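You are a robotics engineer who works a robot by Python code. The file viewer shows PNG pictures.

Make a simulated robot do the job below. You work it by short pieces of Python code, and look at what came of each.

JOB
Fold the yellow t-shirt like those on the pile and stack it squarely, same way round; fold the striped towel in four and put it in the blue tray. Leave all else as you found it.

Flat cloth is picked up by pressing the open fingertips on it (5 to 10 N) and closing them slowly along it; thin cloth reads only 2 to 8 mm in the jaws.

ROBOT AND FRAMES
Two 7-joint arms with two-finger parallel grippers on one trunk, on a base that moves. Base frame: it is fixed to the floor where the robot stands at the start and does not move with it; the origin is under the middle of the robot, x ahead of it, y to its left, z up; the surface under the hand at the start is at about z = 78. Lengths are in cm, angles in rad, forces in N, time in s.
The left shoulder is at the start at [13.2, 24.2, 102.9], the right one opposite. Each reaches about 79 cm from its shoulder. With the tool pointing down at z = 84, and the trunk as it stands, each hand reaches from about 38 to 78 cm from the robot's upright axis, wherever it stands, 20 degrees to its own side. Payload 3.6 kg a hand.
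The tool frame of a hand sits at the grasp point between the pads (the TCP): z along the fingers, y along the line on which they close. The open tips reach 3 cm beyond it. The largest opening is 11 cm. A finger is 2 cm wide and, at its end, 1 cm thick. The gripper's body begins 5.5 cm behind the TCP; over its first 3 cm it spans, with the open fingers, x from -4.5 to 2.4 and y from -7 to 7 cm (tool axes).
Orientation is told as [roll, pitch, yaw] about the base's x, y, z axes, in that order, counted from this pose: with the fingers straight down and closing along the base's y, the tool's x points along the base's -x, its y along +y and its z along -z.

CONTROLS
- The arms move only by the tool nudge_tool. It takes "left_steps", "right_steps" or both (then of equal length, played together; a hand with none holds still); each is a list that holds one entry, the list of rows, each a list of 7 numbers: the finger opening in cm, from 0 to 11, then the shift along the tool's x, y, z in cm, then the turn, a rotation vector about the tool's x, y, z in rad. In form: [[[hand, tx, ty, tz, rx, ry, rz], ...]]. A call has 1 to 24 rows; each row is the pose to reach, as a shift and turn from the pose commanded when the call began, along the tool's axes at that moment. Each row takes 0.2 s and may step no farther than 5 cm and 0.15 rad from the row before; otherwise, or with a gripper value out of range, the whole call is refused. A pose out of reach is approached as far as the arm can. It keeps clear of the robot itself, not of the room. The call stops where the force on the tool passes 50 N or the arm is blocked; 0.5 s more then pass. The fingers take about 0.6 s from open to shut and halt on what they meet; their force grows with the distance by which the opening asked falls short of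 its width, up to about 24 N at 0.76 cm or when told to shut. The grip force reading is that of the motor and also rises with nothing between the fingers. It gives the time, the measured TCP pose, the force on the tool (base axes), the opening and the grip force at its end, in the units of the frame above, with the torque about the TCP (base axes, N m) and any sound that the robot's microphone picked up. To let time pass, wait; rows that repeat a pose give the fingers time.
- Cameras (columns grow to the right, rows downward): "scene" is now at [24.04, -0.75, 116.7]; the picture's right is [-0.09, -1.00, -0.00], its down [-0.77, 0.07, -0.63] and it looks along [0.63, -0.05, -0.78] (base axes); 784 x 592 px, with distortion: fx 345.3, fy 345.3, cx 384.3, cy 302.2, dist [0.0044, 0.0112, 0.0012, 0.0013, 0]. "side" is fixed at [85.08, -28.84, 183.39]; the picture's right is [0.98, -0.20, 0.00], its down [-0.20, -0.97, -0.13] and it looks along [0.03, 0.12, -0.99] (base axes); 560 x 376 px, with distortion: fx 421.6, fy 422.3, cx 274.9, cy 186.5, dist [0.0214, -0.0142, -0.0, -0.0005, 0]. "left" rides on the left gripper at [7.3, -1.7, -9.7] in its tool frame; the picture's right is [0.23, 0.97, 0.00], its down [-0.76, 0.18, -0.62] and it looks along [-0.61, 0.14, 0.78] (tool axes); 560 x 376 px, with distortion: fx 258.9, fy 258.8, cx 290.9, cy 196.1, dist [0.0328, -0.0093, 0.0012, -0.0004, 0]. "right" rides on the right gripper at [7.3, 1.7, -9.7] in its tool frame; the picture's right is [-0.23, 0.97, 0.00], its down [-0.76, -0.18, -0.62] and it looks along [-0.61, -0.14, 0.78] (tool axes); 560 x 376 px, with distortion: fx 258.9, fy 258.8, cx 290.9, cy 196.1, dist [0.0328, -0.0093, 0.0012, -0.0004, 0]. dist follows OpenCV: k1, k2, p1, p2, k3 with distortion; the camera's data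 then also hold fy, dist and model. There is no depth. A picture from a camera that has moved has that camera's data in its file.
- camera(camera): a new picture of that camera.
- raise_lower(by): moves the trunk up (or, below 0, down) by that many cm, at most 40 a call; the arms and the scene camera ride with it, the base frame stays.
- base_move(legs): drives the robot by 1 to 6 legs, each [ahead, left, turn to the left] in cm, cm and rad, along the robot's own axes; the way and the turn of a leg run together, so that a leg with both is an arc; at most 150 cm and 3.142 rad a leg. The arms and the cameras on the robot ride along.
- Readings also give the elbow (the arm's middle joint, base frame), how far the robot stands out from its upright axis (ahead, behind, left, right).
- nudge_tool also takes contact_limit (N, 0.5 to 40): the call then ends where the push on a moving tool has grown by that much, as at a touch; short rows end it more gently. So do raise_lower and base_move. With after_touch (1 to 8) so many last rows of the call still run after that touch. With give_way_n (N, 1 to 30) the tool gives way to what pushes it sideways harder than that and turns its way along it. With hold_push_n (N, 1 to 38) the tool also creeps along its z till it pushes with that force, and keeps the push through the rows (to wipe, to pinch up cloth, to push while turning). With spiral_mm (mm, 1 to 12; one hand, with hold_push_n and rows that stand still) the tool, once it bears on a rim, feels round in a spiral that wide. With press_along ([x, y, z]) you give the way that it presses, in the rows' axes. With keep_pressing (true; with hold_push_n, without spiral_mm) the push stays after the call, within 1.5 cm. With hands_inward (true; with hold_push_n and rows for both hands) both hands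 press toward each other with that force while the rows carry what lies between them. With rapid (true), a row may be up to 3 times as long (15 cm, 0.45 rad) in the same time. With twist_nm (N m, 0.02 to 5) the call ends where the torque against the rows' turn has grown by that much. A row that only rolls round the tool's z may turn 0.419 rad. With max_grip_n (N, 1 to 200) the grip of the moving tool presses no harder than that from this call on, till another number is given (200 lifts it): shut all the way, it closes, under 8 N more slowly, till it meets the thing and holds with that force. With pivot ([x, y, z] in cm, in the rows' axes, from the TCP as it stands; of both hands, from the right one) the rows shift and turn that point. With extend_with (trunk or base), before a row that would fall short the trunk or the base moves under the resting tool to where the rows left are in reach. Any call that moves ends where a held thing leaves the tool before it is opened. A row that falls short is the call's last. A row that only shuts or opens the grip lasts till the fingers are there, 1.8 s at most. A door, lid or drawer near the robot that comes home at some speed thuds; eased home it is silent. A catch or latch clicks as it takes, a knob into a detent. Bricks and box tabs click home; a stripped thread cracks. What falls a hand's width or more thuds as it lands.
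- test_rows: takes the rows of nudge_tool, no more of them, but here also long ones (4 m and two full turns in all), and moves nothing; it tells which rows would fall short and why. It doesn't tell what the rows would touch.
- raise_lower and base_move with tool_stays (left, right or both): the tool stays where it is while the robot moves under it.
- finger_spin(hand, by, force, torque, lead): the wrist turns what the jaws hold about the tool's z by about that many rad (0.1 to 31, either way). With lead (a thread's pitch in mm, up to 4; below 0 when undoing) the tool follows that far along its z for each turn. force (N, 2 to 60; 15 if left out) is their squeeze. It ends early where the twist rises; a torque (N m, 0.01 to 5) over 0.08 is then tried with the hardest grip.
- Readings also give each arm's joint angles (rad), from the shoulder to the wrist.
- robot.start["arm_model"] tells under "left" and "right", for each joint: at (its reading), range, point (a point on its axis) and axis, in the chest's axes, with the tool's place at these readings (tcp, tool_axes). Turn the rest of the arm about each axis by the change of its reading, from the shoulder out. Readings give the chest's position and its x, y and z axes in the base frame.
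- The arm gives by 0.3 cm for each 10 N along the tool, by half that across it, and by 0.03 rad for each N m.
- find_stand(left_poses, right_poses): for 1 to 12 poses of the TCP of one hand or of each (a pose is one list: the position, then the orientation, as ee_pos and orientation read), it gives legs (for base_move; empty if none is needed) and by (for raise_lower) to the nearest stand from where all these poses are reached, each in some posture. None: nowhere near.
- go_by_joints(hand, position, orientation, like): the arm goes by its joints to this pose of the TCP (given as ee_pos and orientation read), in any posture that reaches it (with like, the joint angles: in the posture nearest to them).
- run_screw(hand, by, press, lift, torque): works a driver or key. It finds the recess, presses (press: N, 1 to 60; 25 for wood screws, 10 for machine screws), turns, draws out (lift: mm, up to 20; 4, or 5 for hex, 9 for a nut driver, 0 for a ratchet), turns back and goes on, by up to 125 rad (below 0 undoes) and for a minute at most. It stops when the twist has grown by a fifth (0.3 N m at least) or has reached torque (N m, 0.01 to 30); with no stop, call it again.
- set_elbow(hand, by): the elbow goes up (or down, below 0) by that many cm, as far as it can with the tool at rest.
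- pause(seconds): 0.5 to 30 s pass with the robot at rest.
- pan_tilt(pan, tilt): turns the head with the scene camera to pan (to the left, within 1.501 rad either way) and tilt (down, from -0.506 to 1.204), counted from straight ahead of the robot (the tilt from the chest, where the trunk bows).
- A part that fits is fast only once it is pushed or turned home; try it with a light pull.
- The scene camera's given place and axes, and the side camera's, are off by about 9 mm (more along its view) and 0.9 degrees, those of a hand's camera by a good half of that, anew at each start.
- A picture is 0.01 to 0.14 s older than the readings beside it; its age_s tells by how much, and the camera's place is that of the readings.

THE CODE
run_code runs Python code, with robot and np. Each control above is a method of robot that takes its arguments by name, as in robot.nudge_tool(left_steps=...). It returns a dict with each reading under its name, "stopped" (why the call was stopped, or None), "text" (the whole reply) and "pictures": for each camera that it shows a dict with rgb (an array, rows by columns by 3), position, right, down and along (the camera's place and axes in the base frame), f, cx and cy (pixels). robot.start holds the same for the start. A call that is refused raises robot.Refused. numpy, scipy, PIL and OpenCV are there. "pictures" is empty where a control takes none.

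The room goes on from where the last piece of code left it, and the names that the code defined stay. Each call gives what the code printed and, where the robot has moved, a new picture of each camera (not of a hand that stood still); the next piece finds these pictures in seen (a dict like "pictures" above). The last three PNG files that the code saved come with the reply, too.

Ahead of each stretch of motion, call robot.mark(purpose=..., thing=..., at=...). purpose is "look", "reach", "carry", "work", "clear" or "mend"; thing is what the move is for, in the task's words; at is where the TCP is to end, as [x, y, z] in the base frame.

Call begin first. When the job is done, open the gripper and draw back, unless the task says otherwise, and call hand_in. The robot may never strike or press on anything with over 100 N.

Request:
begin()

```text
The code runs in /workdir/runs/start0.
time_s: 0.0
left_ee_pos: [41.35, 2.68, 92.09]
left_orientation: [0.004, -0.007, 0.007]
left_force: [0.0, 0.0, 0.0]
left_wrist_torque: [0.0, 0.0, 0.0]
left_opening: 10.99
left_grasp_force: 0.1
left_joint angles: [2.244, 0.328, -1.634, 2.049, 2.435, -1.772, 2.25]
left_elbow: [41.91, 31.51, 113.18]
right_ee_pos: [42.59, -39.09, 89.28]
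right_orientation: [0.007, -0.004, 0.003]
right_force: [0.0, 0.0, 0.0]
right_wrist_torque: [0.0, 0.0, 0.0]
right_opening: 10.99
right_grasp_force: 0.0
right_joint angles: [1.314, 1.454, -0.763, 2.166, 2.461, -2.25, 1.501]
right_elbow: [19.08, -54.9, 101.6]
trunk travel left (down, up): [-14.8, 61.5]
robot x, y, heading: [-0.16, -0.04, -0.001]
stands out: [49.0, 27.0, 37.0, 62.0]
chest position: [11.39, 0.0, 103.46]
chest axes: [[0.9489, 0.0001, -0.3155], [0.0, 1.0, 0.0002], [0.3155, -0.0002, 0.9489]]
head pan, tilt: [-0.087, 0.89]
at 0 s; pictures: scene, right, left, side
```

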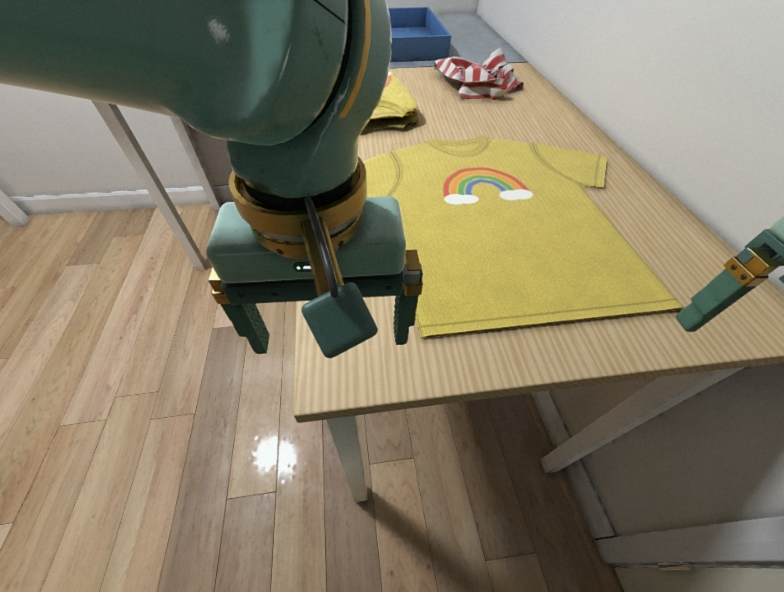

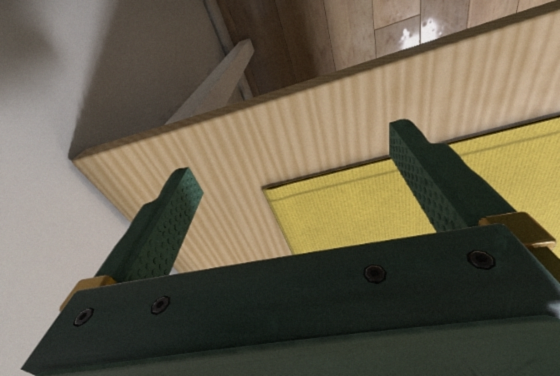

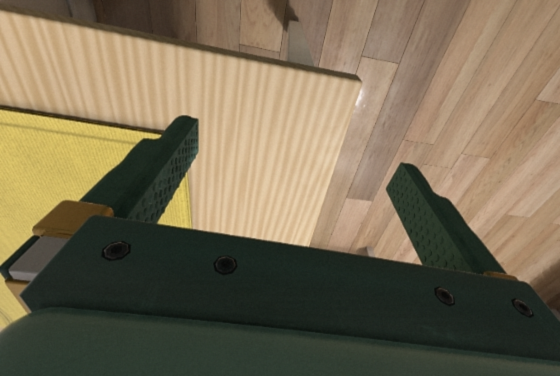

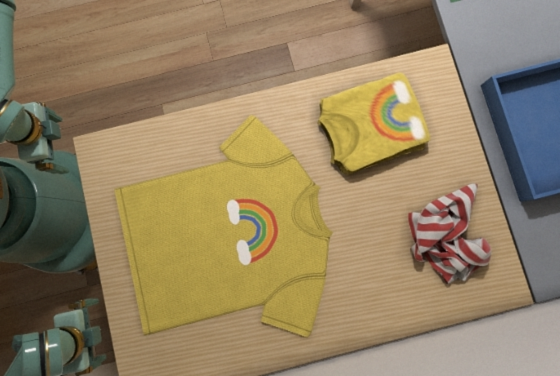

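```python
import cv2, numpy as np
from PIL import Image
S=robot.start
print(S.keys())
for k,v in S['pictures'].items():
    print(k,{a:(b if a!='rgb' else b.shape) for a,b in v.items()})
print(S['arm_model'])
im=S['pictures']['side']['rgb']
Image.fromarray(im).resize((1680,1128),Image.LANCZOS).save('side0.png')
Image.fromarray(S['pictures']['scene']['rgb']).resize((1568,1184),Image.LANCZOS).save('scene0.png')
```

```text
dict_keys(['stopped', 'text', 'time_s', 'left_ee_pos', 'left_orientation', 'left_force', 'left_wrist_torque', 'left_opening', 'left_grasp_force', 'left_joint angles', 'left_elbow', 'right_ee_pos', 'right_orientation', 'right_force', 'right_wrist_torque', 'right_opening', 'right_grasp_force', 'right_joint angles', 'right_elbow', 'trunk travel left (down, up)', 'robot x, y, heading', 'stands out', 'chest position', 'chest axes', 'head pan, tilt', 'pictures', 'arm_model'])
scene {'position': array([ 24.04,  -0.75, 116.7 ]), 'right': array([-8.730e-02, -9.962e-01, -1.000e-04]), 'down': array([-0.7747,  0.0679, -0.6287]), 'along': array([ 0.6263, -0.0548, -0.7777]), 'f': 345.3, 'cx': 384.3, 'cy': 302.2, 'fy': 345.3, 'dist': array([0.0044, 0.0112, 0.0012, 0.0013, 0.    ]), 'model': 'radial', 'age_s': 0.091, 'rgb': (592, 784, 3)}
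right {'position': array([ 35.26, -37.53,  98.96]), 'right': array([0.2241, 0.9746, 0.007 ]), 'down': array([ 0.7608, -0.1794,  0.6237]), 'along': array([ 0.6091, -0.1345, -0.7816]), 'f': 258.9, 'cx': 290.9, 'cy': 196.1, 'fy': 258.8, 'dist': array([ 0.0328, -0.0093,  0.0012, -0.0004,  0.    ]), 'model': 'radial', 'age_s': 0.091, 'rgb': (376, 560, 3)}
left {'position': array([ 33.95,   0.86, 101.78]), 'right': array([-0.2343,  0.9722,  0.0029]), 'down': array([0.7572, 0.1806, 0.6277]), 'along': array([ 0.6097,  0.1492, -0.7785]), 'f': 258.9, 'cx': 290.9, 'cy': 196.1, 'fy': 258.8, 'dist': array([ 0.0328, -0.0093,  0.0012, -0.0004,  0.    ]), 'model': 'radial', 'age_s': 0.11, 'rgb': (376, 560, 3)}
side {'position': array([ 85.08, -28.84, 183.39]), 'right': array([ 0.9802, -0.198 ,  0.    ]), 'down': array([-0.1964, -0.9723, -0.1265]), 'along': array([ 0.025,  0.124, -0.992]), 'f': 421.6, 'cx': 274.9, 'cy': 186.5, 'fy': 422.3, 'dist': array([ 0.0214, -0.0142, -0.    , -0.0005,  0.    ]), 'model': 'radial', 'age_s': 0.105, 'rgb': (376, 560, 3)}
{'left': {'at': [2.2438, 0.32777, -1.6345, 2.04832, 2.43526, -1.77238, 2.25025], 'range': [[-1.15192, 2.96706], [-0.40143, 2.56563], [-2.56563, 2.56563], [0.03491, 2.51327], [-2.86234, 2.86234], [-2.86234, 2.86234], [-3.00197, 3.00197]], 'point': [[1.93, 17.39, 0.01], [1.93, 24.19, 0.01], [8.85, 27.2, 5.53], [25.86, 31.48, 18.87], [27.42, 21.95, 19.34], [25.81, 2.62, 16.65], [27.59, 2.64, 11.44]], 'axis': [[-0.0001, -1.0, 0.0002], [-0.6238, 0.0002, 0.7816], [-0.74, -0.322, -0.5906], [0.6066, 0.0601, -0.7928], [0.0817, 0.9871, 0.1373], [-0.8032, 0.5374, 0.2571], [-0.3221, -0.0037, 0.9467]], 'slides': [False, False, False, False, False, False, False], 'tcp': [31.94, 2.69, -1.34], 'tool_axes': [[-0.9467, -0.0072, -0.3221], [-0.008, 1.0, 0.0011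], [0.3221, 0.0037, -0.9467]]}, 'right': {'at': [1.31441, 1.45403, -0.76288, 2.16683, 2.46057, -2.24903, 1.50063], 'range': [[-1.15192, 2.96706], [-0.40143, 2.56563], [-2.56563, 2.56563], [0.03491, 2.51327], [-2.86234, 2.86234], [-2.86234, 2.86234], [-3.00197, 3.00197]], 'point': [[1.93, -17.35, 0.01], [1.93, -24.15, 0.02], [2.98, -33.45, -0.26], [7.91, -54.91, 0.63], [15.44, -51.42, 5.59], [27.93, -39.2, 14.43], [29.69, -39.16, 9.22]], 'axis': [[-0.0001, -1.0, 0.0002], [-0.2529, -0.0001, -0.9675], [0.1126, -0.9932, -0.0293], [-0.5199, -0.084, 0.8501], [0.6376, 0.6242, 0.4516], [0.9786, -0.0548, -0.1983], [0.3194, 0.0063, -0.9476]], 'slides': [False, False, False, False, False, False, False], 'tcp': [34.0, -39.08, -3.57], 'tool_axes': [[-0.9476, -0.0033, -0.3194], [-0.0051, 1.0, 0.005], [0.3194, 0.0063, -0.9476]]}}
at 0 s; pictures: side0.png, scene0.png
```

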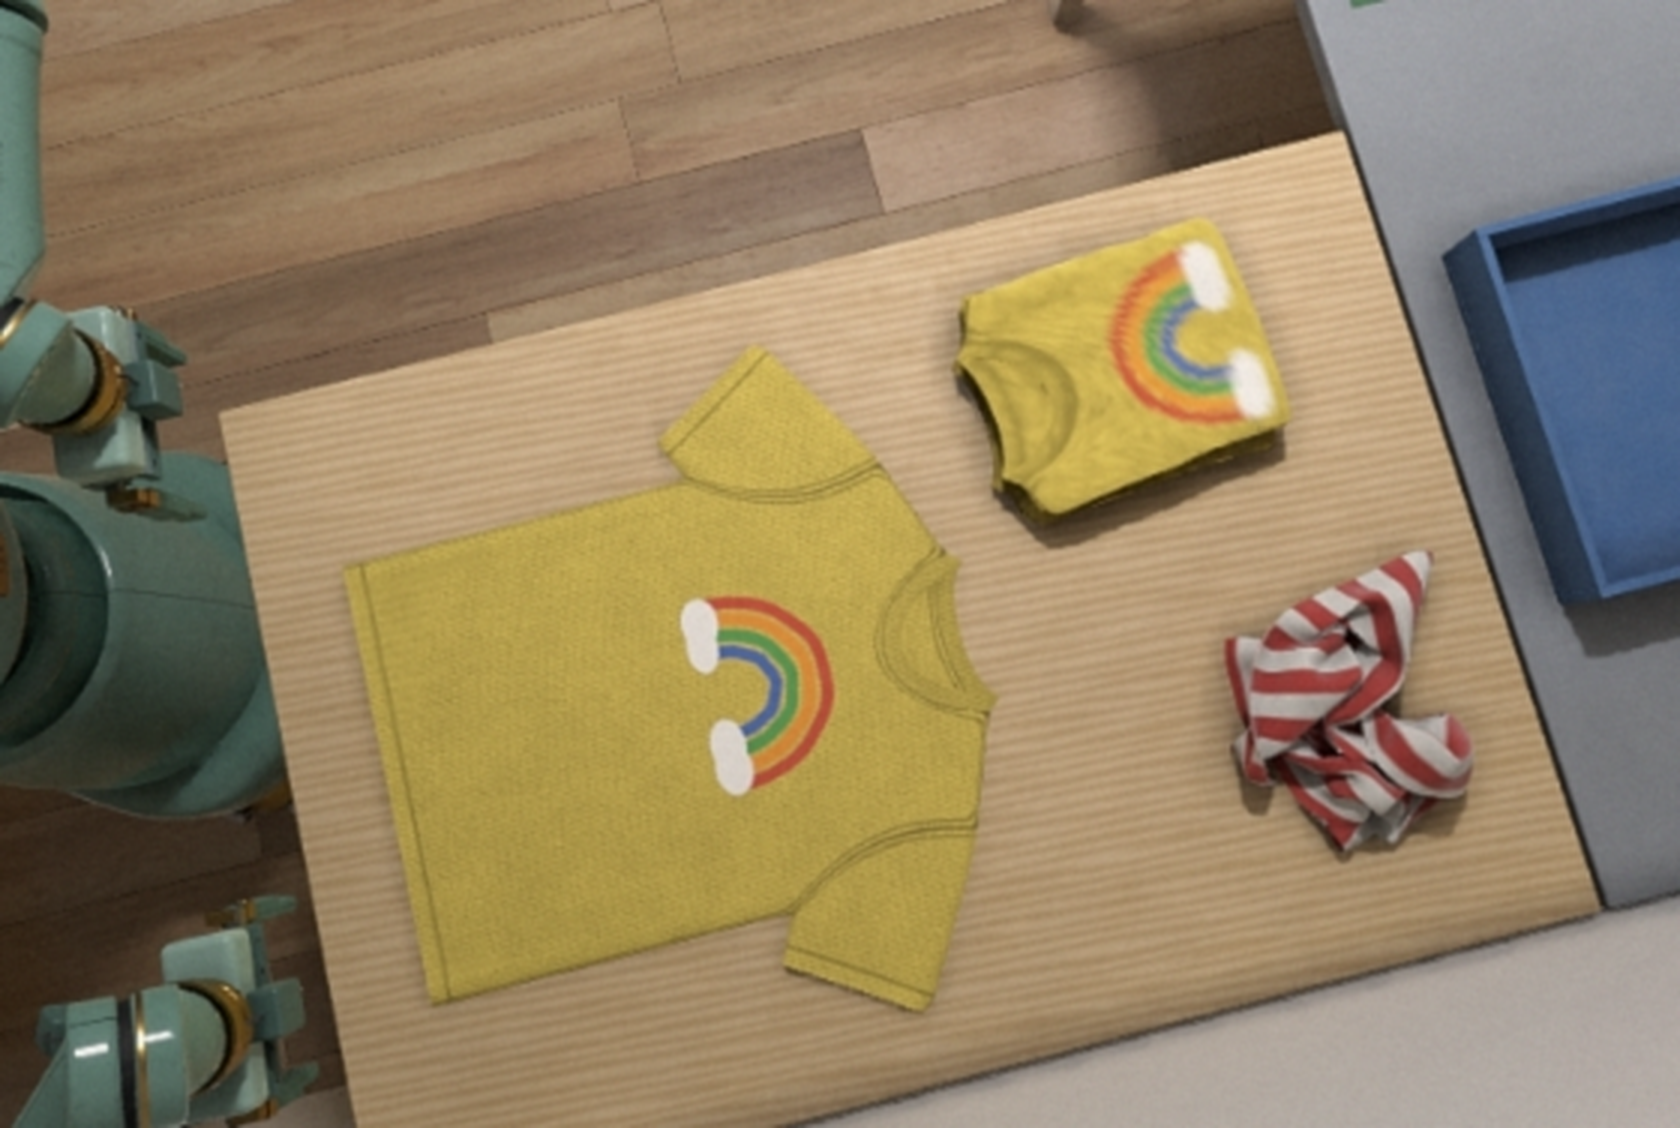

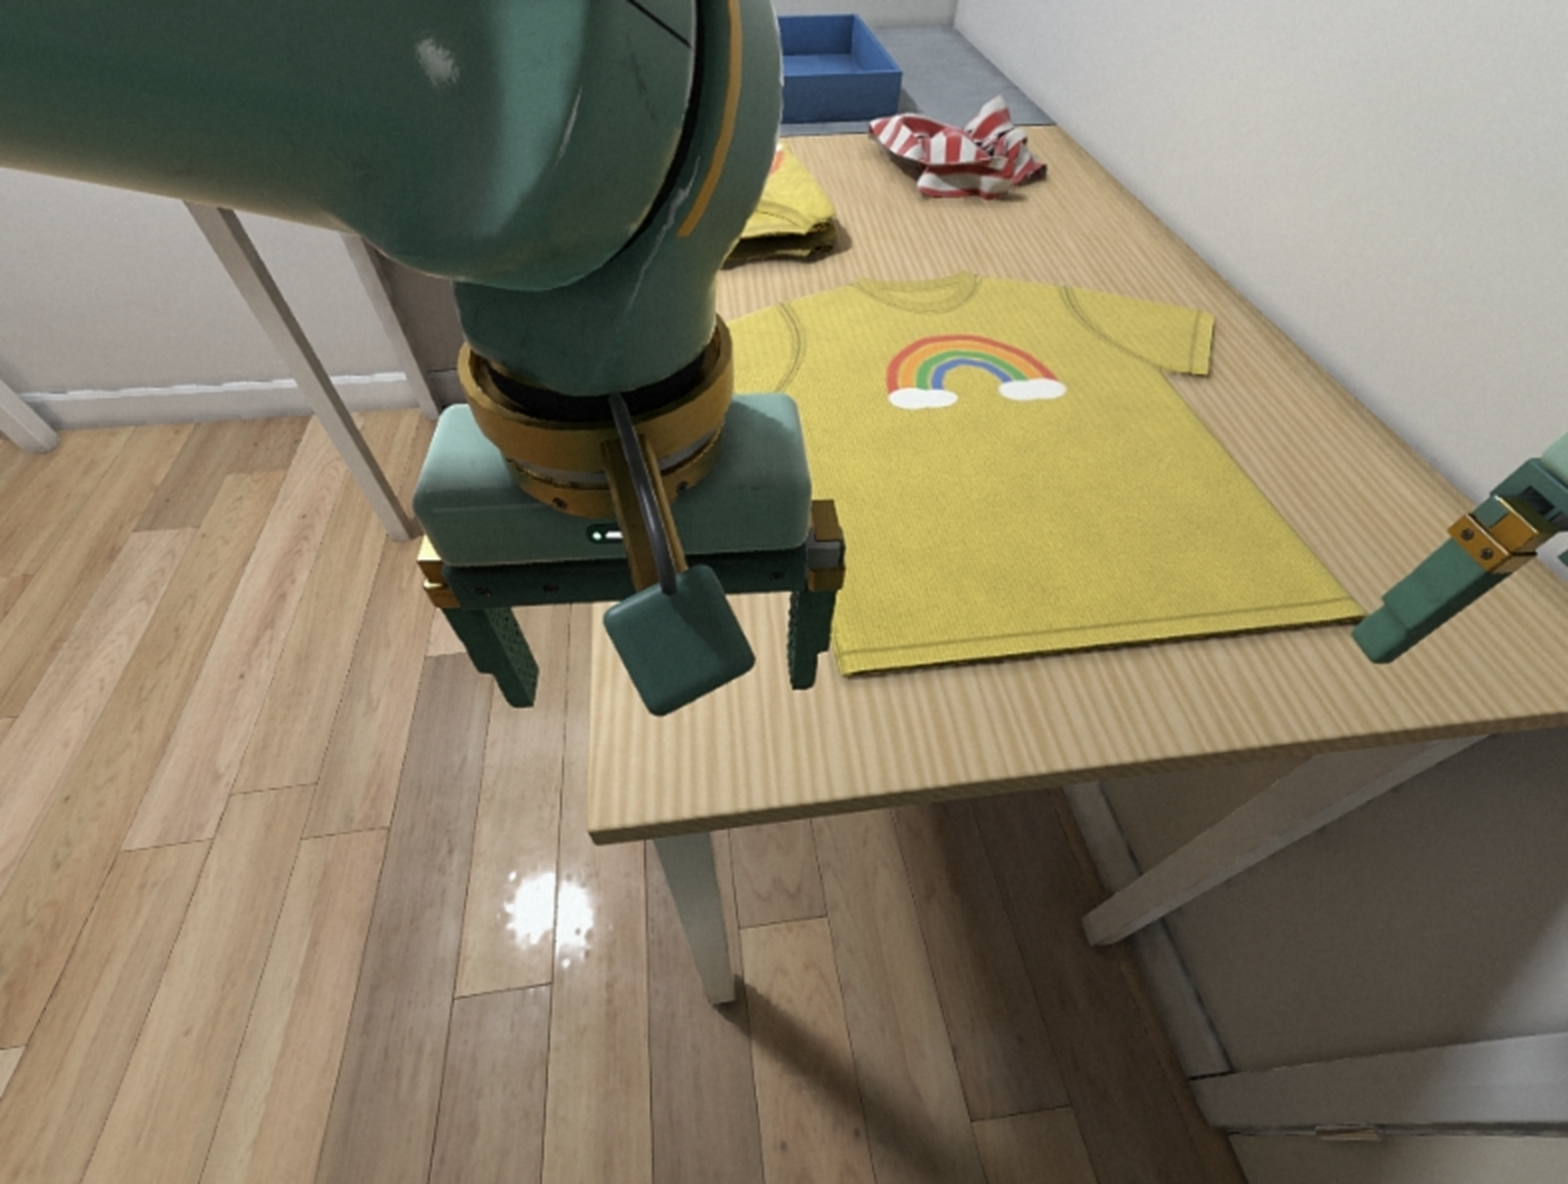

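```python
from scipy.spatial.transform import Rotation as Rot
from PIL import ImageDraw
def Kd(c):
    return np.array([[c['f'],0,c['cx']],[0,c.get('fy',c['f']),c['cy']],[0,0,1.]]), np.array(c.get('dist',np.zeros(5)),float)
def Rm(c):
    R=np.array([c['right'],c['down'],c['along']],float)
    U,_,Vt=np.linalg.svd(R); return U@Vt
def proj(c,P):
    P=np.asarray(P,float).reshape(-1,3)
    K,d=Kd(c); Q=(P-np.array(c['position']))@Rm(c).T
    z=np.maximum(Q[:,2],1e-3); x=Q[:,0]/z; y=Q[:,1]/z
    r2=x*x+y*y; f=1+d[0]*r2+d[1]*r2**2+d[4]*r2**3
    xd=x*f+2*d[2]*x*y+d[3]*(r2+2*x*x); yd=y*f+d[2]*(r2+2*y*y)+2*d[3]*x*y
    uv=np.c_[K[0,0]*xd+K[0,2],K[1,1]*yd+K[1,2]]
    uv[(Q[:,2]<=0.1)|(r2>3.5)]=-1e4
    return uv
def ray(c,uv):
    K,d=Kd(c); n=cv2.undistortPoints(np.array(uv,float).reshape(-1,1,2),K,d).reshape(-1,2)
    D=np.c_[n,np.ones(len(n))]@Rm(c); return D/np.linalg.norm(D,axis=1,keepdims=True)
def hit(c,uv,z=78.):
    D=ray(c,uv); p=np.array(c['position']); t=(z-p[2])/D[:,2]
    return p+D*t[:,None]
def tri(cs,uvs):
    A=np.zeros((3,3));b=np.zeros(3)
    for c,uv in zip(cs,uvs):
        d=ray(c,uv)[0];M=np.eye(3)-np.outer(d,d);A+=M;b+=M@np.array(c['position'])
    P=np.linalg.solve(A,b)
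    return P,[float(np.linalg.norm(np.cross(P-np.array(c['position']),ray(c,uv)[0]))) for c,uv in zip(cs,uvs)]
def top(c,x0,x1,y0,y1,z=78.,s=10,name=None,grid=5):
    # picture: right = +x, up = +y
    xs=x0+(np.arange(int((x1-x0)*s))+.5)/s; ys=y1-(np.arange(int((y1-y0)*s))+.5)/s
    X,Y=np.meshgrid(xs,ys); uv=proj(c,np.c_[X.ravel(),Y.ravel(),np.full(X.size,z)])
    im=cv2.remap(c['rgb'],uv[:,0].reshape(X.shape).astype('f4'),uv[:,1].reshape(X.shape).astype('f4'),cv2.INTER_CUBIC)
    if name:
        I=Image.fromarray(im).convert('RGBA'); O=Image.new('RGBA',I.size,(0,0,0,0)); d=ImageDraw.Draw(O)
        if grid:
            for x in range(int(np.ceil(x0/grid)*grid),int(x1)+1,grid):
                d.line([((x-x0)*s,0),((x-x0)*s,I.size[1])],fill=(0,0,255,70 if x%10==0 else 35)); d.text(((x-x0)*s+2,2),str(x),fill=(0,0,0,255))
            for y in range(int(np.ceil(y0/grid)*grid),int(y1)+1,grid):
                d.line([(0,(y1-y)*s),(I.size[0],(y1-y)*s)],fill=(0,0,255,70 if y%10==0 else 35)); d.text((2,(y1-y)*s+2),str(y),fill=(0,0,0,255))
        Image.alpha_composite(I,O).convert('RGB').save(name)
    return im
P0=S['pictures']
top(P0['side'],20,165,-70,35,name='top_side.png');
top(P0['scene'],20,165,-70,35,name='top_scene.png');
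# check tri
pairs={'tblcorner':((220/3,412/3),(589/2,832/2)),'hemL':((345/3,570/3),(841/2,676/2)),'hemR':((433/3,1004/3),(1368/2,617/2)),'slvR1':((786/3,966/3),(1209/2,375/2)),'slvR2':((925/3,1010/3),(1216/2,314/2)),'farR':((1598/3,910/3),(1055/2,126/2))}
for k,(a,b) in pairs.items():
    a=np.array(a)-1/3;b=np.array(b)-.25
    print(k,tri([P0['side'],P0['scene']],[a,b]),hit(P0['side'],a),hit(P0['scene'],b))
print(hit(P0['left'],(361,79)),hit(P0['right'],(265,188)),hit(P0['right'],(72,158)))
```

```text
tblcorner (array([39.65040384,  7.7269473 , 77.45475616]), [0.5745922714831169, 0.5745922714831205]) [[39.87914772  6.9405689  78.        ]] [[39.56579023  8.18543791 78.        ]]
hemL (array([48.40609658, -8.09506832, 78.23296219]), [0.4647497315078678, 0.46474973150786325]) [[48.1699913  -8.48932106 78.        ]] [[48.73543131 -7.70758269 78.        ]]
hemR (array([ 50.04041105, -44.41298172,  78.70511119]), [0.053727900602858765, 0.05372790060286307]) [[ 49.8461505 -44.4787996  78.       ]] [[ 50.49863424 -45.28048509  78.        ]]
slvR1 (array([ 78.19181493, -47.00721109,  79.46563249]), [0.011018978419333733, 0.01101897841934257]) [[ 78.10112328 -47.25407517  78.        ]] [[ 80.31984789 -48.8397614   78.        ]]
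slvR2 (array([ 88.25348277, -52.47263211,  79.80744265]), [0.10398757660417483, 0.10398757660417424]) [[ 88.36750513 -52.79509678  78.        ]] [[ 91.37010644 -55.12078757  78.        ]]
farR (array([141.98763436, -54.76490395,  80.54383588]), [0.4419371216097759, 0.44193712160976834]) [[143.21032297 -55.81956199  78.        ]] [[150.47119753 -58.12979039  78.        ]]
[[38.57610065  8.25285307 78.        ]] [[ 49.97335222 -43.44562154  78.        ]] [[ 42.72298505 -59.41560699  78.        ]]
at 0 s; pictures: top_side.png, top_scene.png
```

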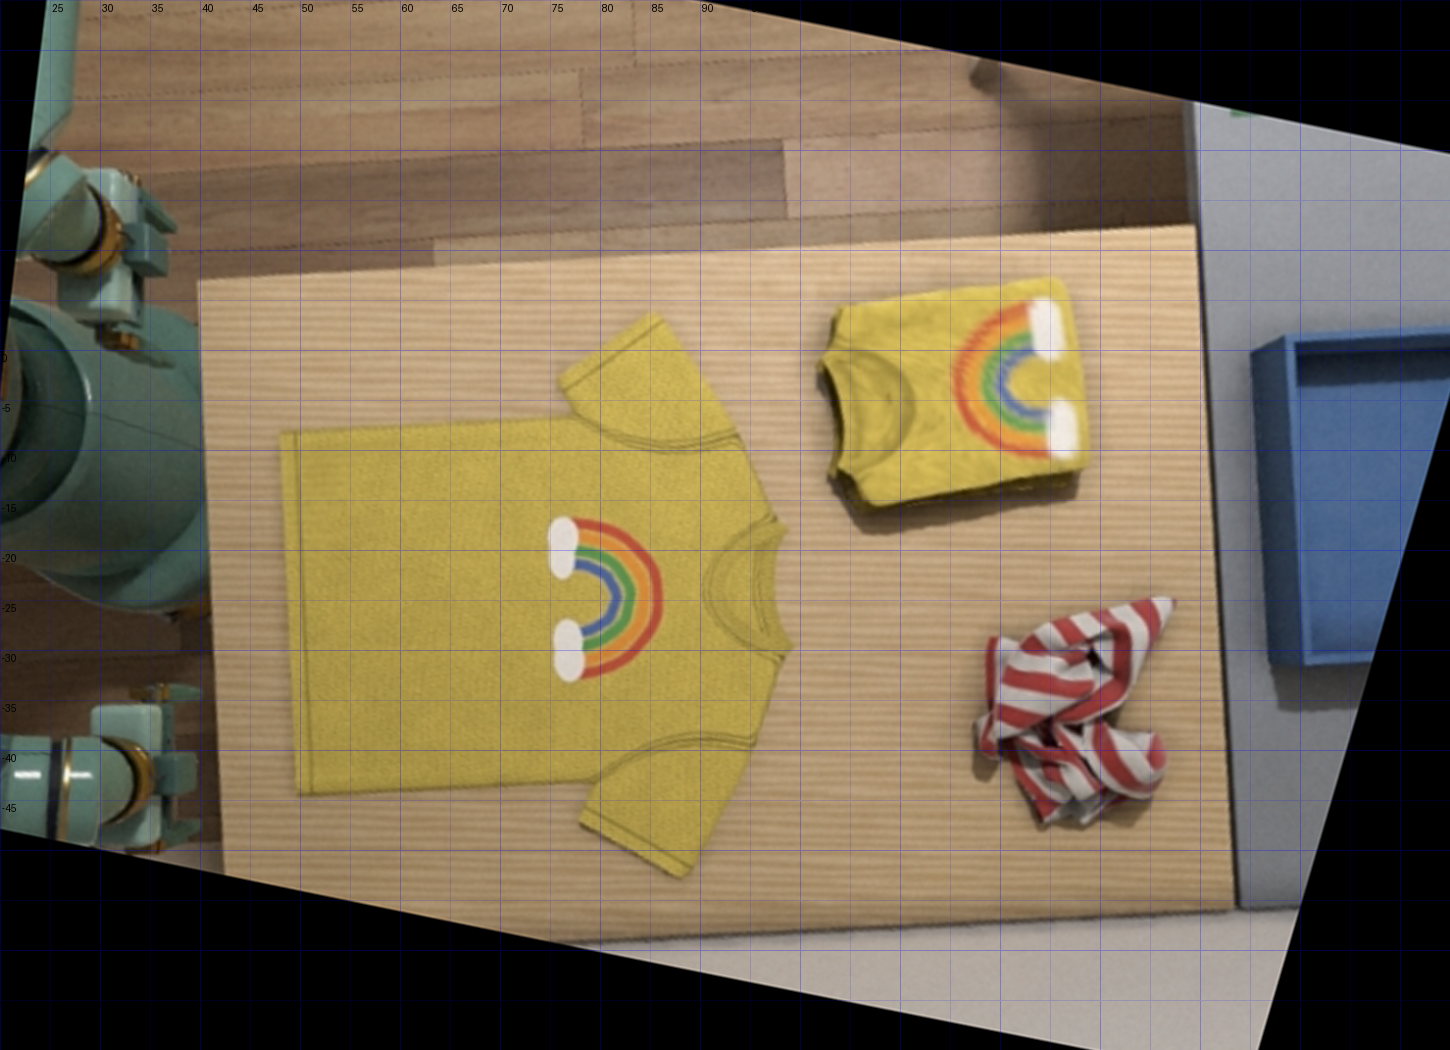

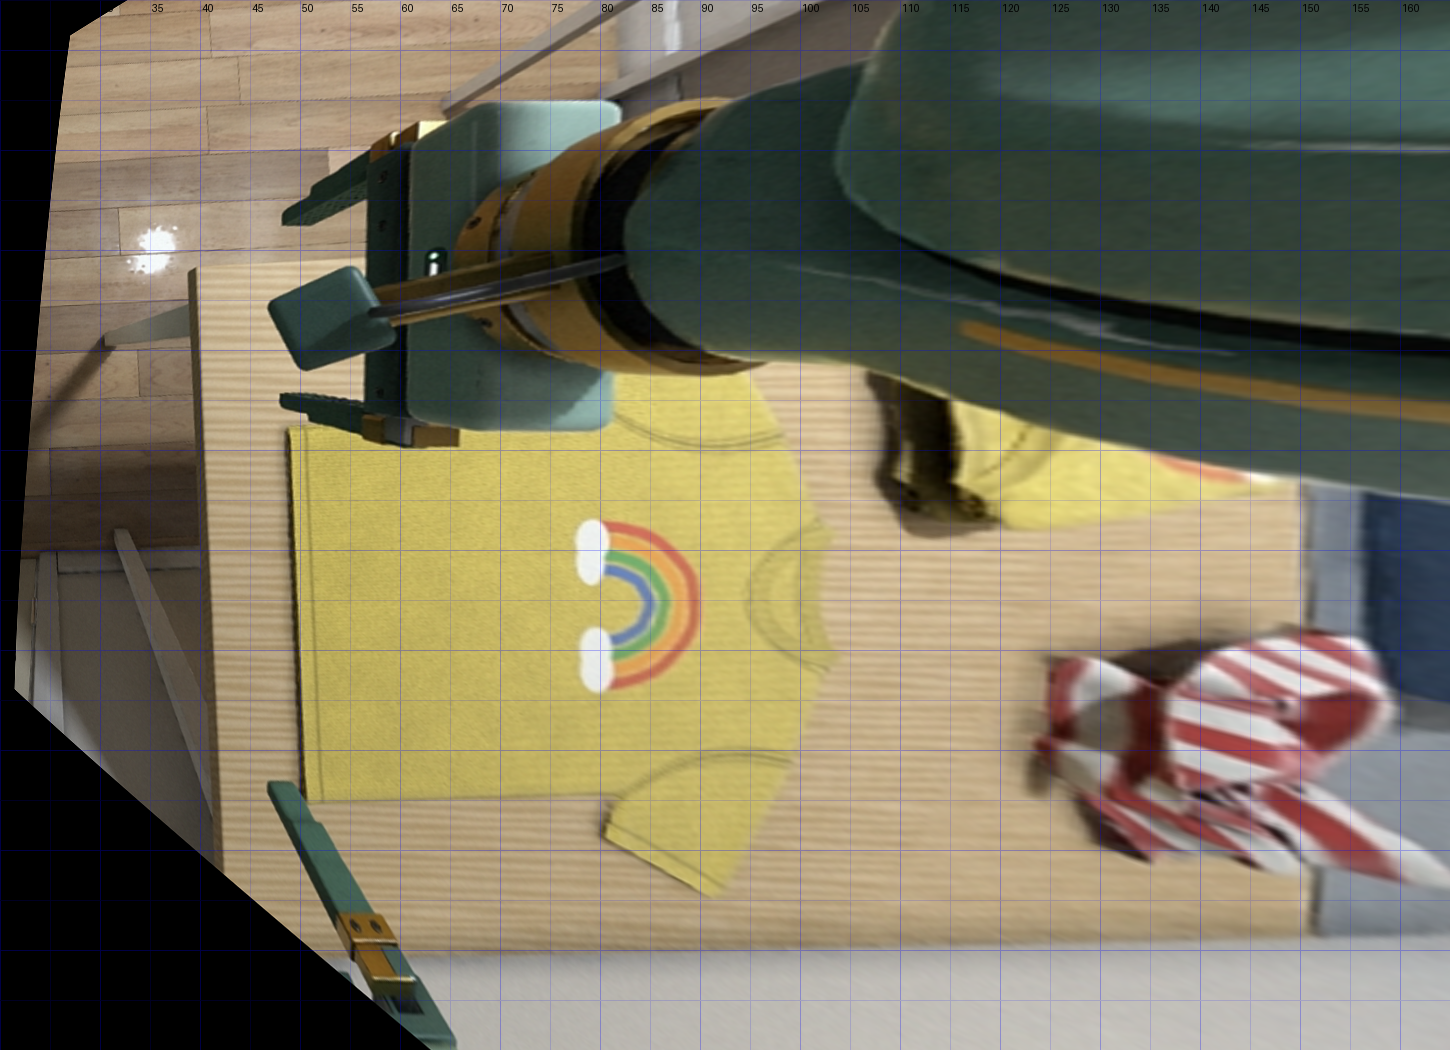

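```python
def crop(c,box,k,name,gamma=1.0):
    a=c['rgb'] if isinstance(c,dict) else c
    a=(255*(a/255.)**gamma).astype('u1')
    Image.fromarray(a).crop(box).resize(((box[2]-box[0])*k,(box[3]-box[1])*k),Image.BICUBIC).save(name)
def snap(cam,n=1):
    cs=[robot.camera(camera=cam)['pictures'][cam] for i in range(n)]
    c=dict(cs[-1]); c['rgb']=np.mean([x['rgb'] for x in cs],axis=0).round().astype('u1'); return c
sc=snap('scene',4); sd=snap('side',4); rc=snap('right',4)
crop(sc,(350,40,540,150),8,'a.png',0.6)
crop(sd,(305,60,445,190),9,'b.png',0.7)
crop(rc,(240,100,560,240),5,'c.png',0.7)
```

```text
at 0 s; pictures: a.png, b.png, c.png
```

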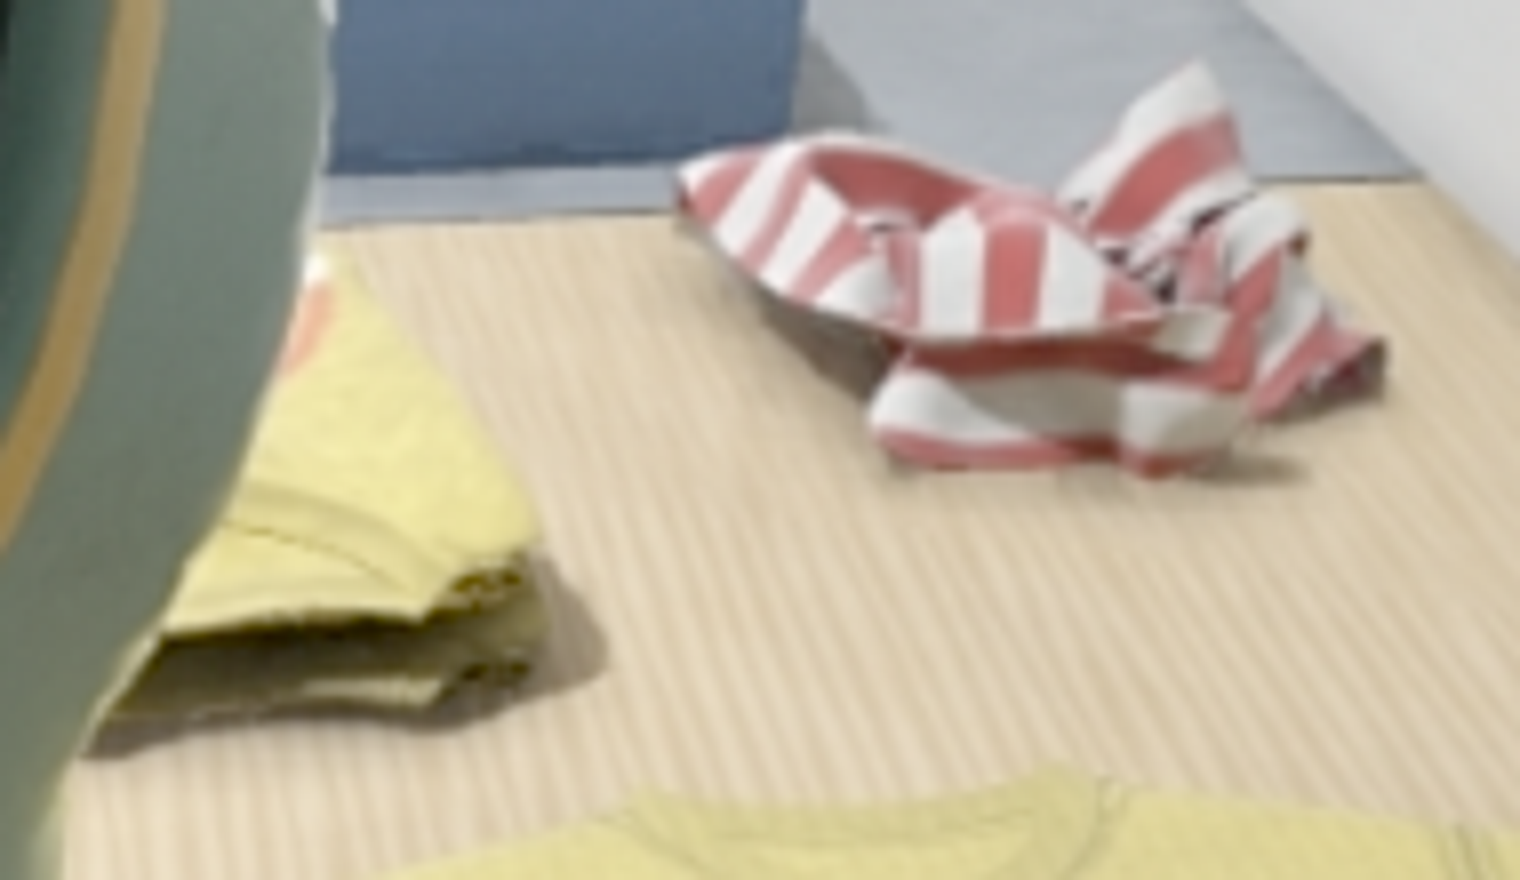

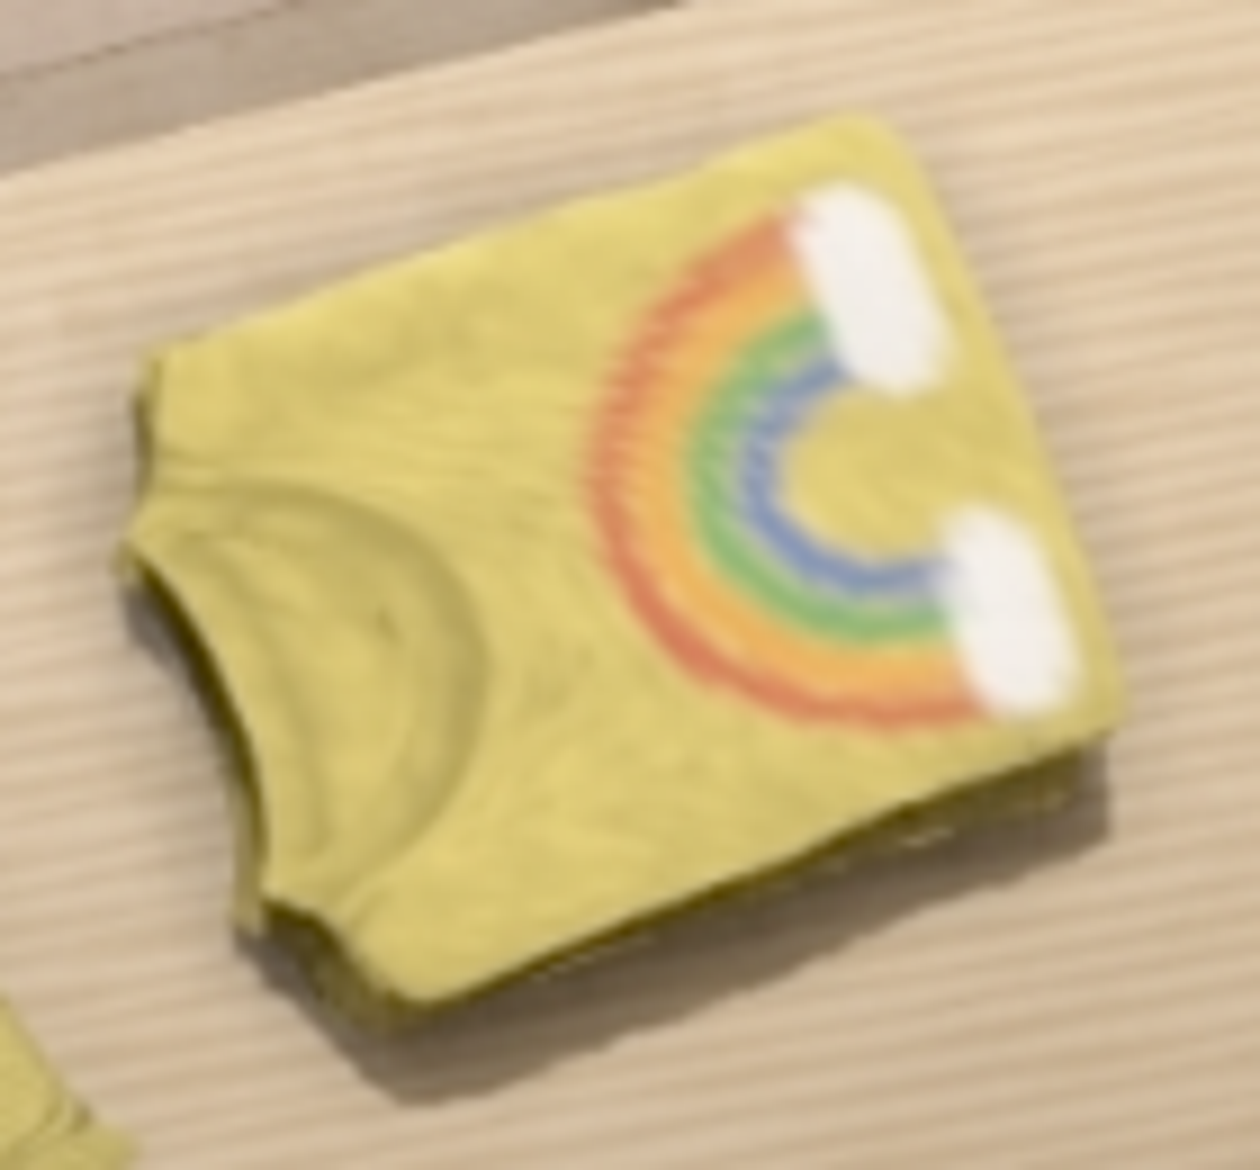

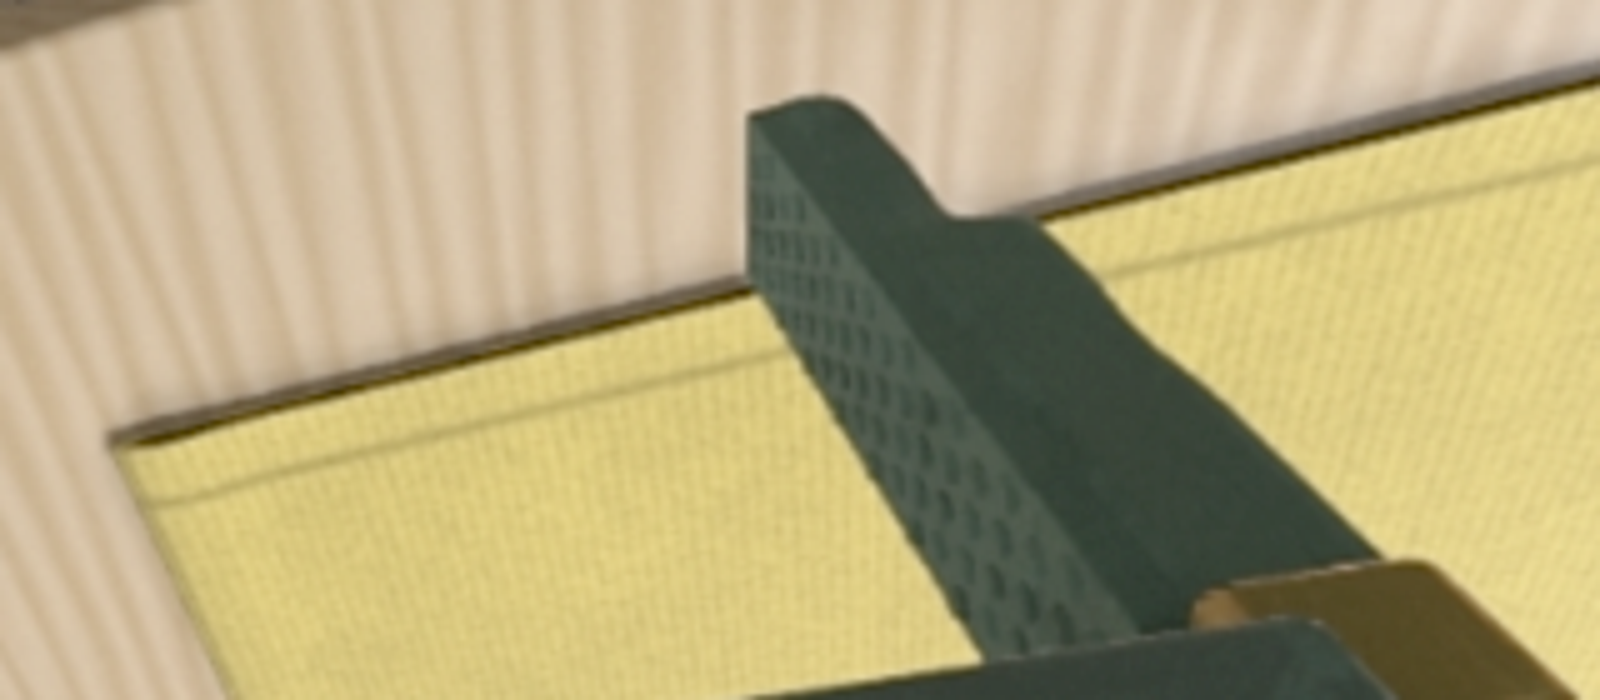

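```python
lc=snap('left',4)
crop(rc,(255,160,335,205),18,'a.png',0.6)
crop(sc,(420,125,620,200),8,'b.png',1.3)
crop(sc,(410,305,520,345),14,'c.png',0.7)
```

```text
at 0 s; pictures: a.png, b.png, c.png
```

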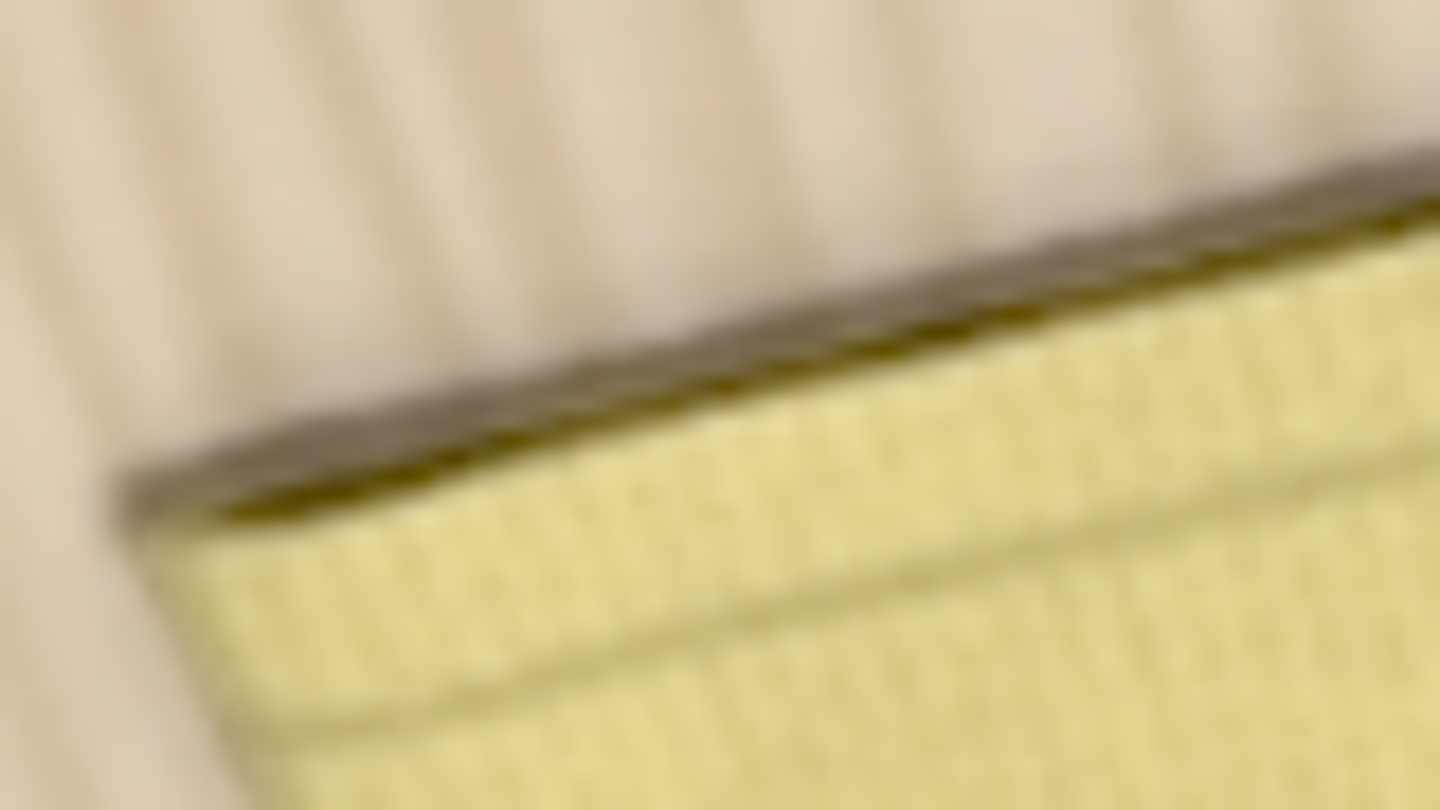

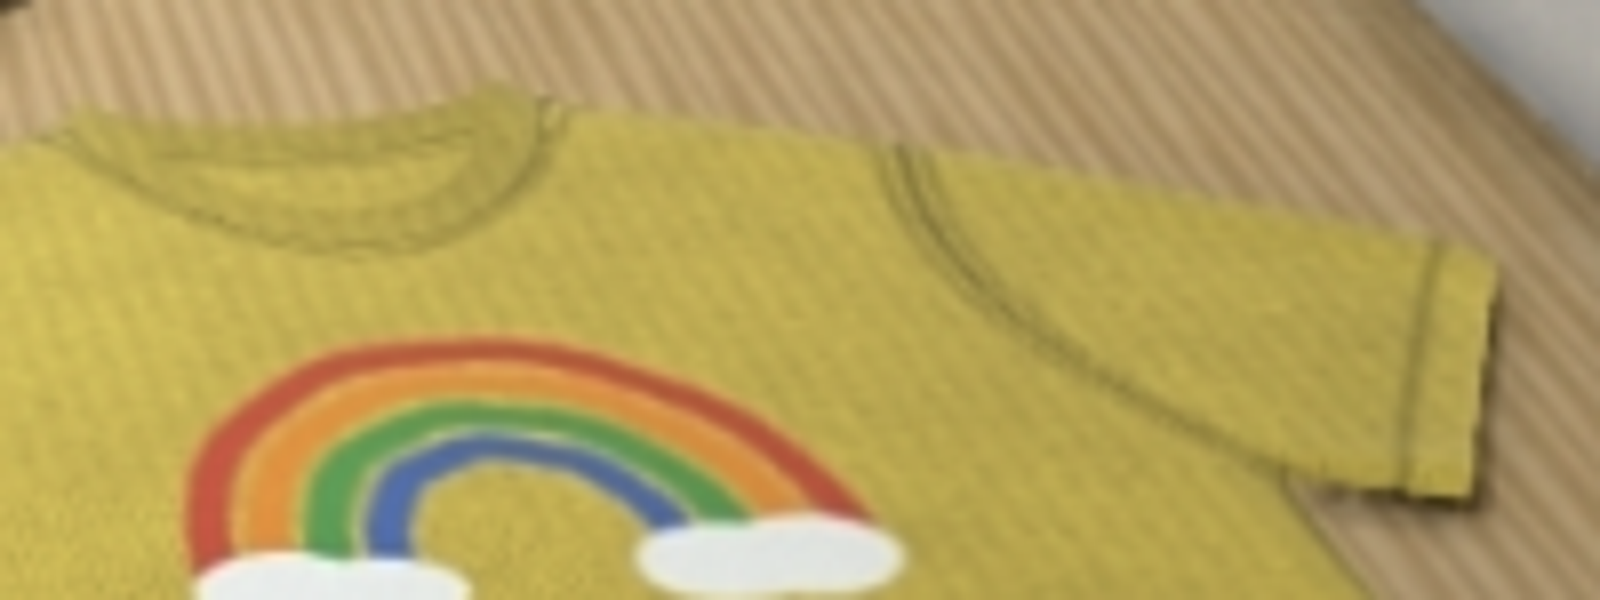

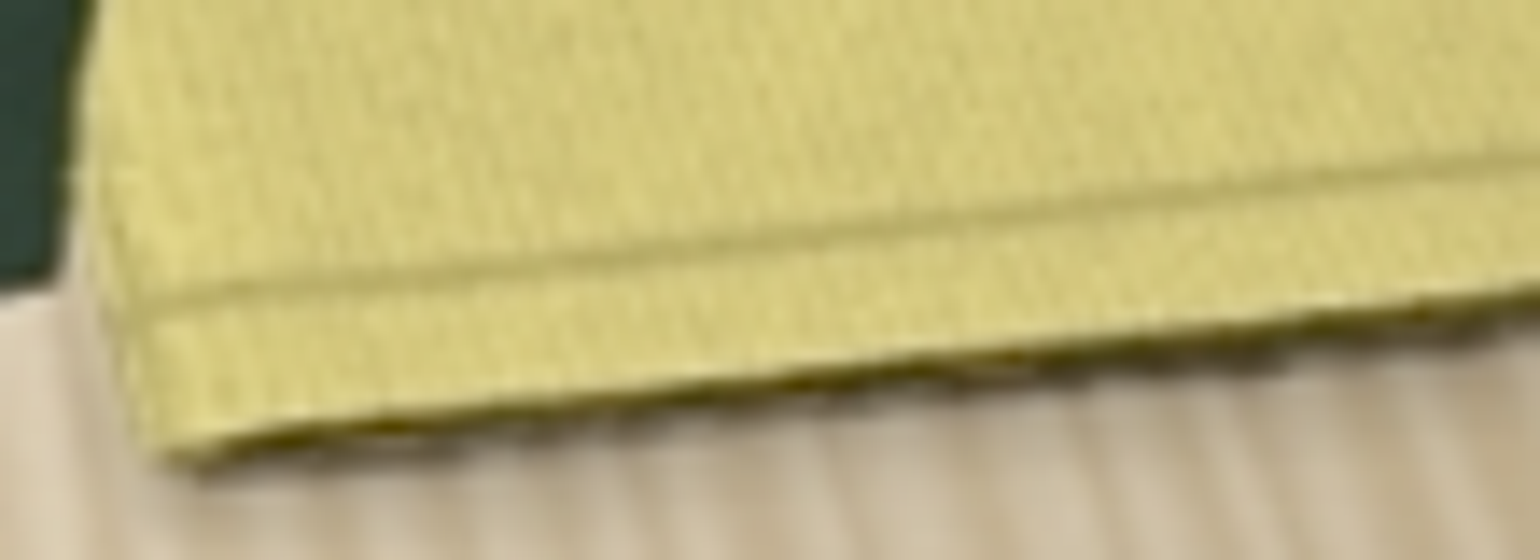

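```python
print('leg feet',hit(sc,[(363,500),(548,468),(204,267),(15,224)],0.))
print('floor corners',hit(sc,[(0,591),(0,300),(0,450)],0.))
TH=np.radians(3.15); O=np.array([39.7,7.3])
EU=np.array([np.cos(TH),np.sin(TH),0]); EV=np.array([np.sin(TH),-np.cos(TH),0]); EZ=np.array([0,0,1.])
def W(u,v,z): return np.array([O[0],O[1],0])+u*EU+v*EV+z*EZ
def UV(P):
    P=np.atleast_2d(P); d=P-np.array([O[0],O[1],0]); return np.c_[d@EU,d@EV,P[:,2]]
R0=np.diag([-1.,1,-1])
def RofO(o): return Rot.from_euler('xyz',o).as_matrix()@R0
def OofR(R): return Rot.from_matrix(R@R0.T).as_euler('xyz')
AM=S['arm_model']
def fk(h,q,full=False):
    m=AM[h]; R=np.eye(3); t=np.zeros(3); pts=[];axs=[]
    for i in range(7):
        a=np.array(m['axis'][i]); a=a/np.linalg.norm(a); p=np.array(m['point'][i])
        pts.append(R@p+t); axs.append(R@a)
        Ri=Rot.from_rotvec(a*(q[i]-m['at'][i])).as_matrix()
        t=t+R@(p-Ri@p); R=R@Ri
    P=R@np.array(m['tcp'])+t; Rt=R@np.array(m['tool_axes']).T
    return (P,Rt,np.array(pts),np.array(axs)) if full else (P,Rt)
def chest(r): return np.array(r['chest position']),np.array(r['chest axes']).T
cp,cR=chest(S)
for h in('left','right'):
    P,Rt,pts,_=fk(h,S[h+'_joint angles'],True); print(h,cp+cR@P,OofR(cR@Rt),(cp+pts@cR.T).round(1))
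for k,uv in {'hemN':(345,570),'hemF':(433,1004),'pitN':(683,483),'pitF':(793,912),'slvN_lo':(660,440),'slvN_hi':(757,345),'slvF_lo':(786,966),'slvF_hi':(925,1010),'shN':(880,462),'shF':(977,824),'neckN':(960,563),'neckF':(996,698),'colN':(940,548),'colF':(990,716),'c0':(220,412),'c1':(1343,129),'c2':(1598,910)}.items():
    print(k,UV(hit(sd,np.array(uv)/3-1/3,78.3 if k[0]!='c' or k[1]=='o' else 78)).round(1))
yaw0=TH-np.pi/2
L=[list(W(52,24.5,81))+[0,0,yaw0+np.pi/2],list(W(52,40,81))+[0,0,yaw0+np.pi/2]]
Rr=[list(W(10,24.5,81))+[0,0,yaw0-np.pi/2],list(W(10,40,81))+[0,0,yaw0-np.pi/2]]
print(robot.find_stand(left_poses=L,right_poses=Rr))
```

```text
leg feet [[ 4.35486656e+01  3.93063860e+00  0.00000000e+00]
 [ 4.74505767e+01 -5.39444552e+01  1.42108547e-14]
 [ 1.46908453e+02  7.42579913e+01  0.00000000e+00]
 [ 1.87496877e+02  1.78724174e+02 -1.42108547e-14]]
floor corners [[ 33.13523045  96.31354124   0.        ]
 [133.94136089 155.52372258   0.        ]
 [ 68.83340907 117.96377439   0.        ]]
left [41.26174833  2.68887217 92.12695951] [ 0.00322621 -0.00733937  0.00655077] [[ 13.2  17.4 102.9]
 [ 13.2  24.2 102.9]
 [ 21.5  27.2 105.9]
 [ 41.9  31.5 113.2]
 [ 43.5  22.  113.2]
 [ 41.1   2.6 111.1]
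 [ 41.2   2.6 105.6]]
right [ 42.52530878 -39.10126276  89.32326273] [ 0.00620782 -0.00319806  0.00272132] [[ 13.2 -17.3 102.9]
 [ 13.2 -24.1 102.9]
 [ 14.1 -33.4 102.3]
 [ 19.1 -54.9 101.5]
 [ 27.8 -51.4 103.9]
 [ 42.5 -39.2 108.3]
 [ 42.5 -39.2 102.8]]
hemN [[ 7.7 16.3 78.3]]
hemF [[ 7.4 52.2 78.3]]
pitN [[36.7 16.2 78.3]]
pitF [[37.  52.6 78.3]]
slvN_lo [[35.7 12.1 78.3]]
slvN_hi [[45.7  6.2 78.3]]
slvF_lo [[35.4 56.5 78.3]]
slvF_hi [[45.3 62.6 78.3]]
shN [[53.2 18.6 78.3]]
shF [[53.2 49.6 78.3]]
neckN [[57.5 28.6 78.3]]
neckF [[57.4 40.2 78.3]]
colN [[56.2 27.  78.3]]
colF [[56.6 41.5 78.3]]
c0 [[ 0.2  0.4 78. ]]
c1 [[100.    0.2  78. ]]
c2 [[99.9 68.7 78. ]]
{'stopped': None, 'text': 'legs: [[67.5, 22.5, 0.0], [0.0, 0.0, -1.571]]\nby: 10.0', 'legs': [[67.5, 22.5, 0.0], [0.0, 0.0, -1.571]], 'by': 10.0, 'pictures': {}}
at 0 s; pictures: scene, side
```

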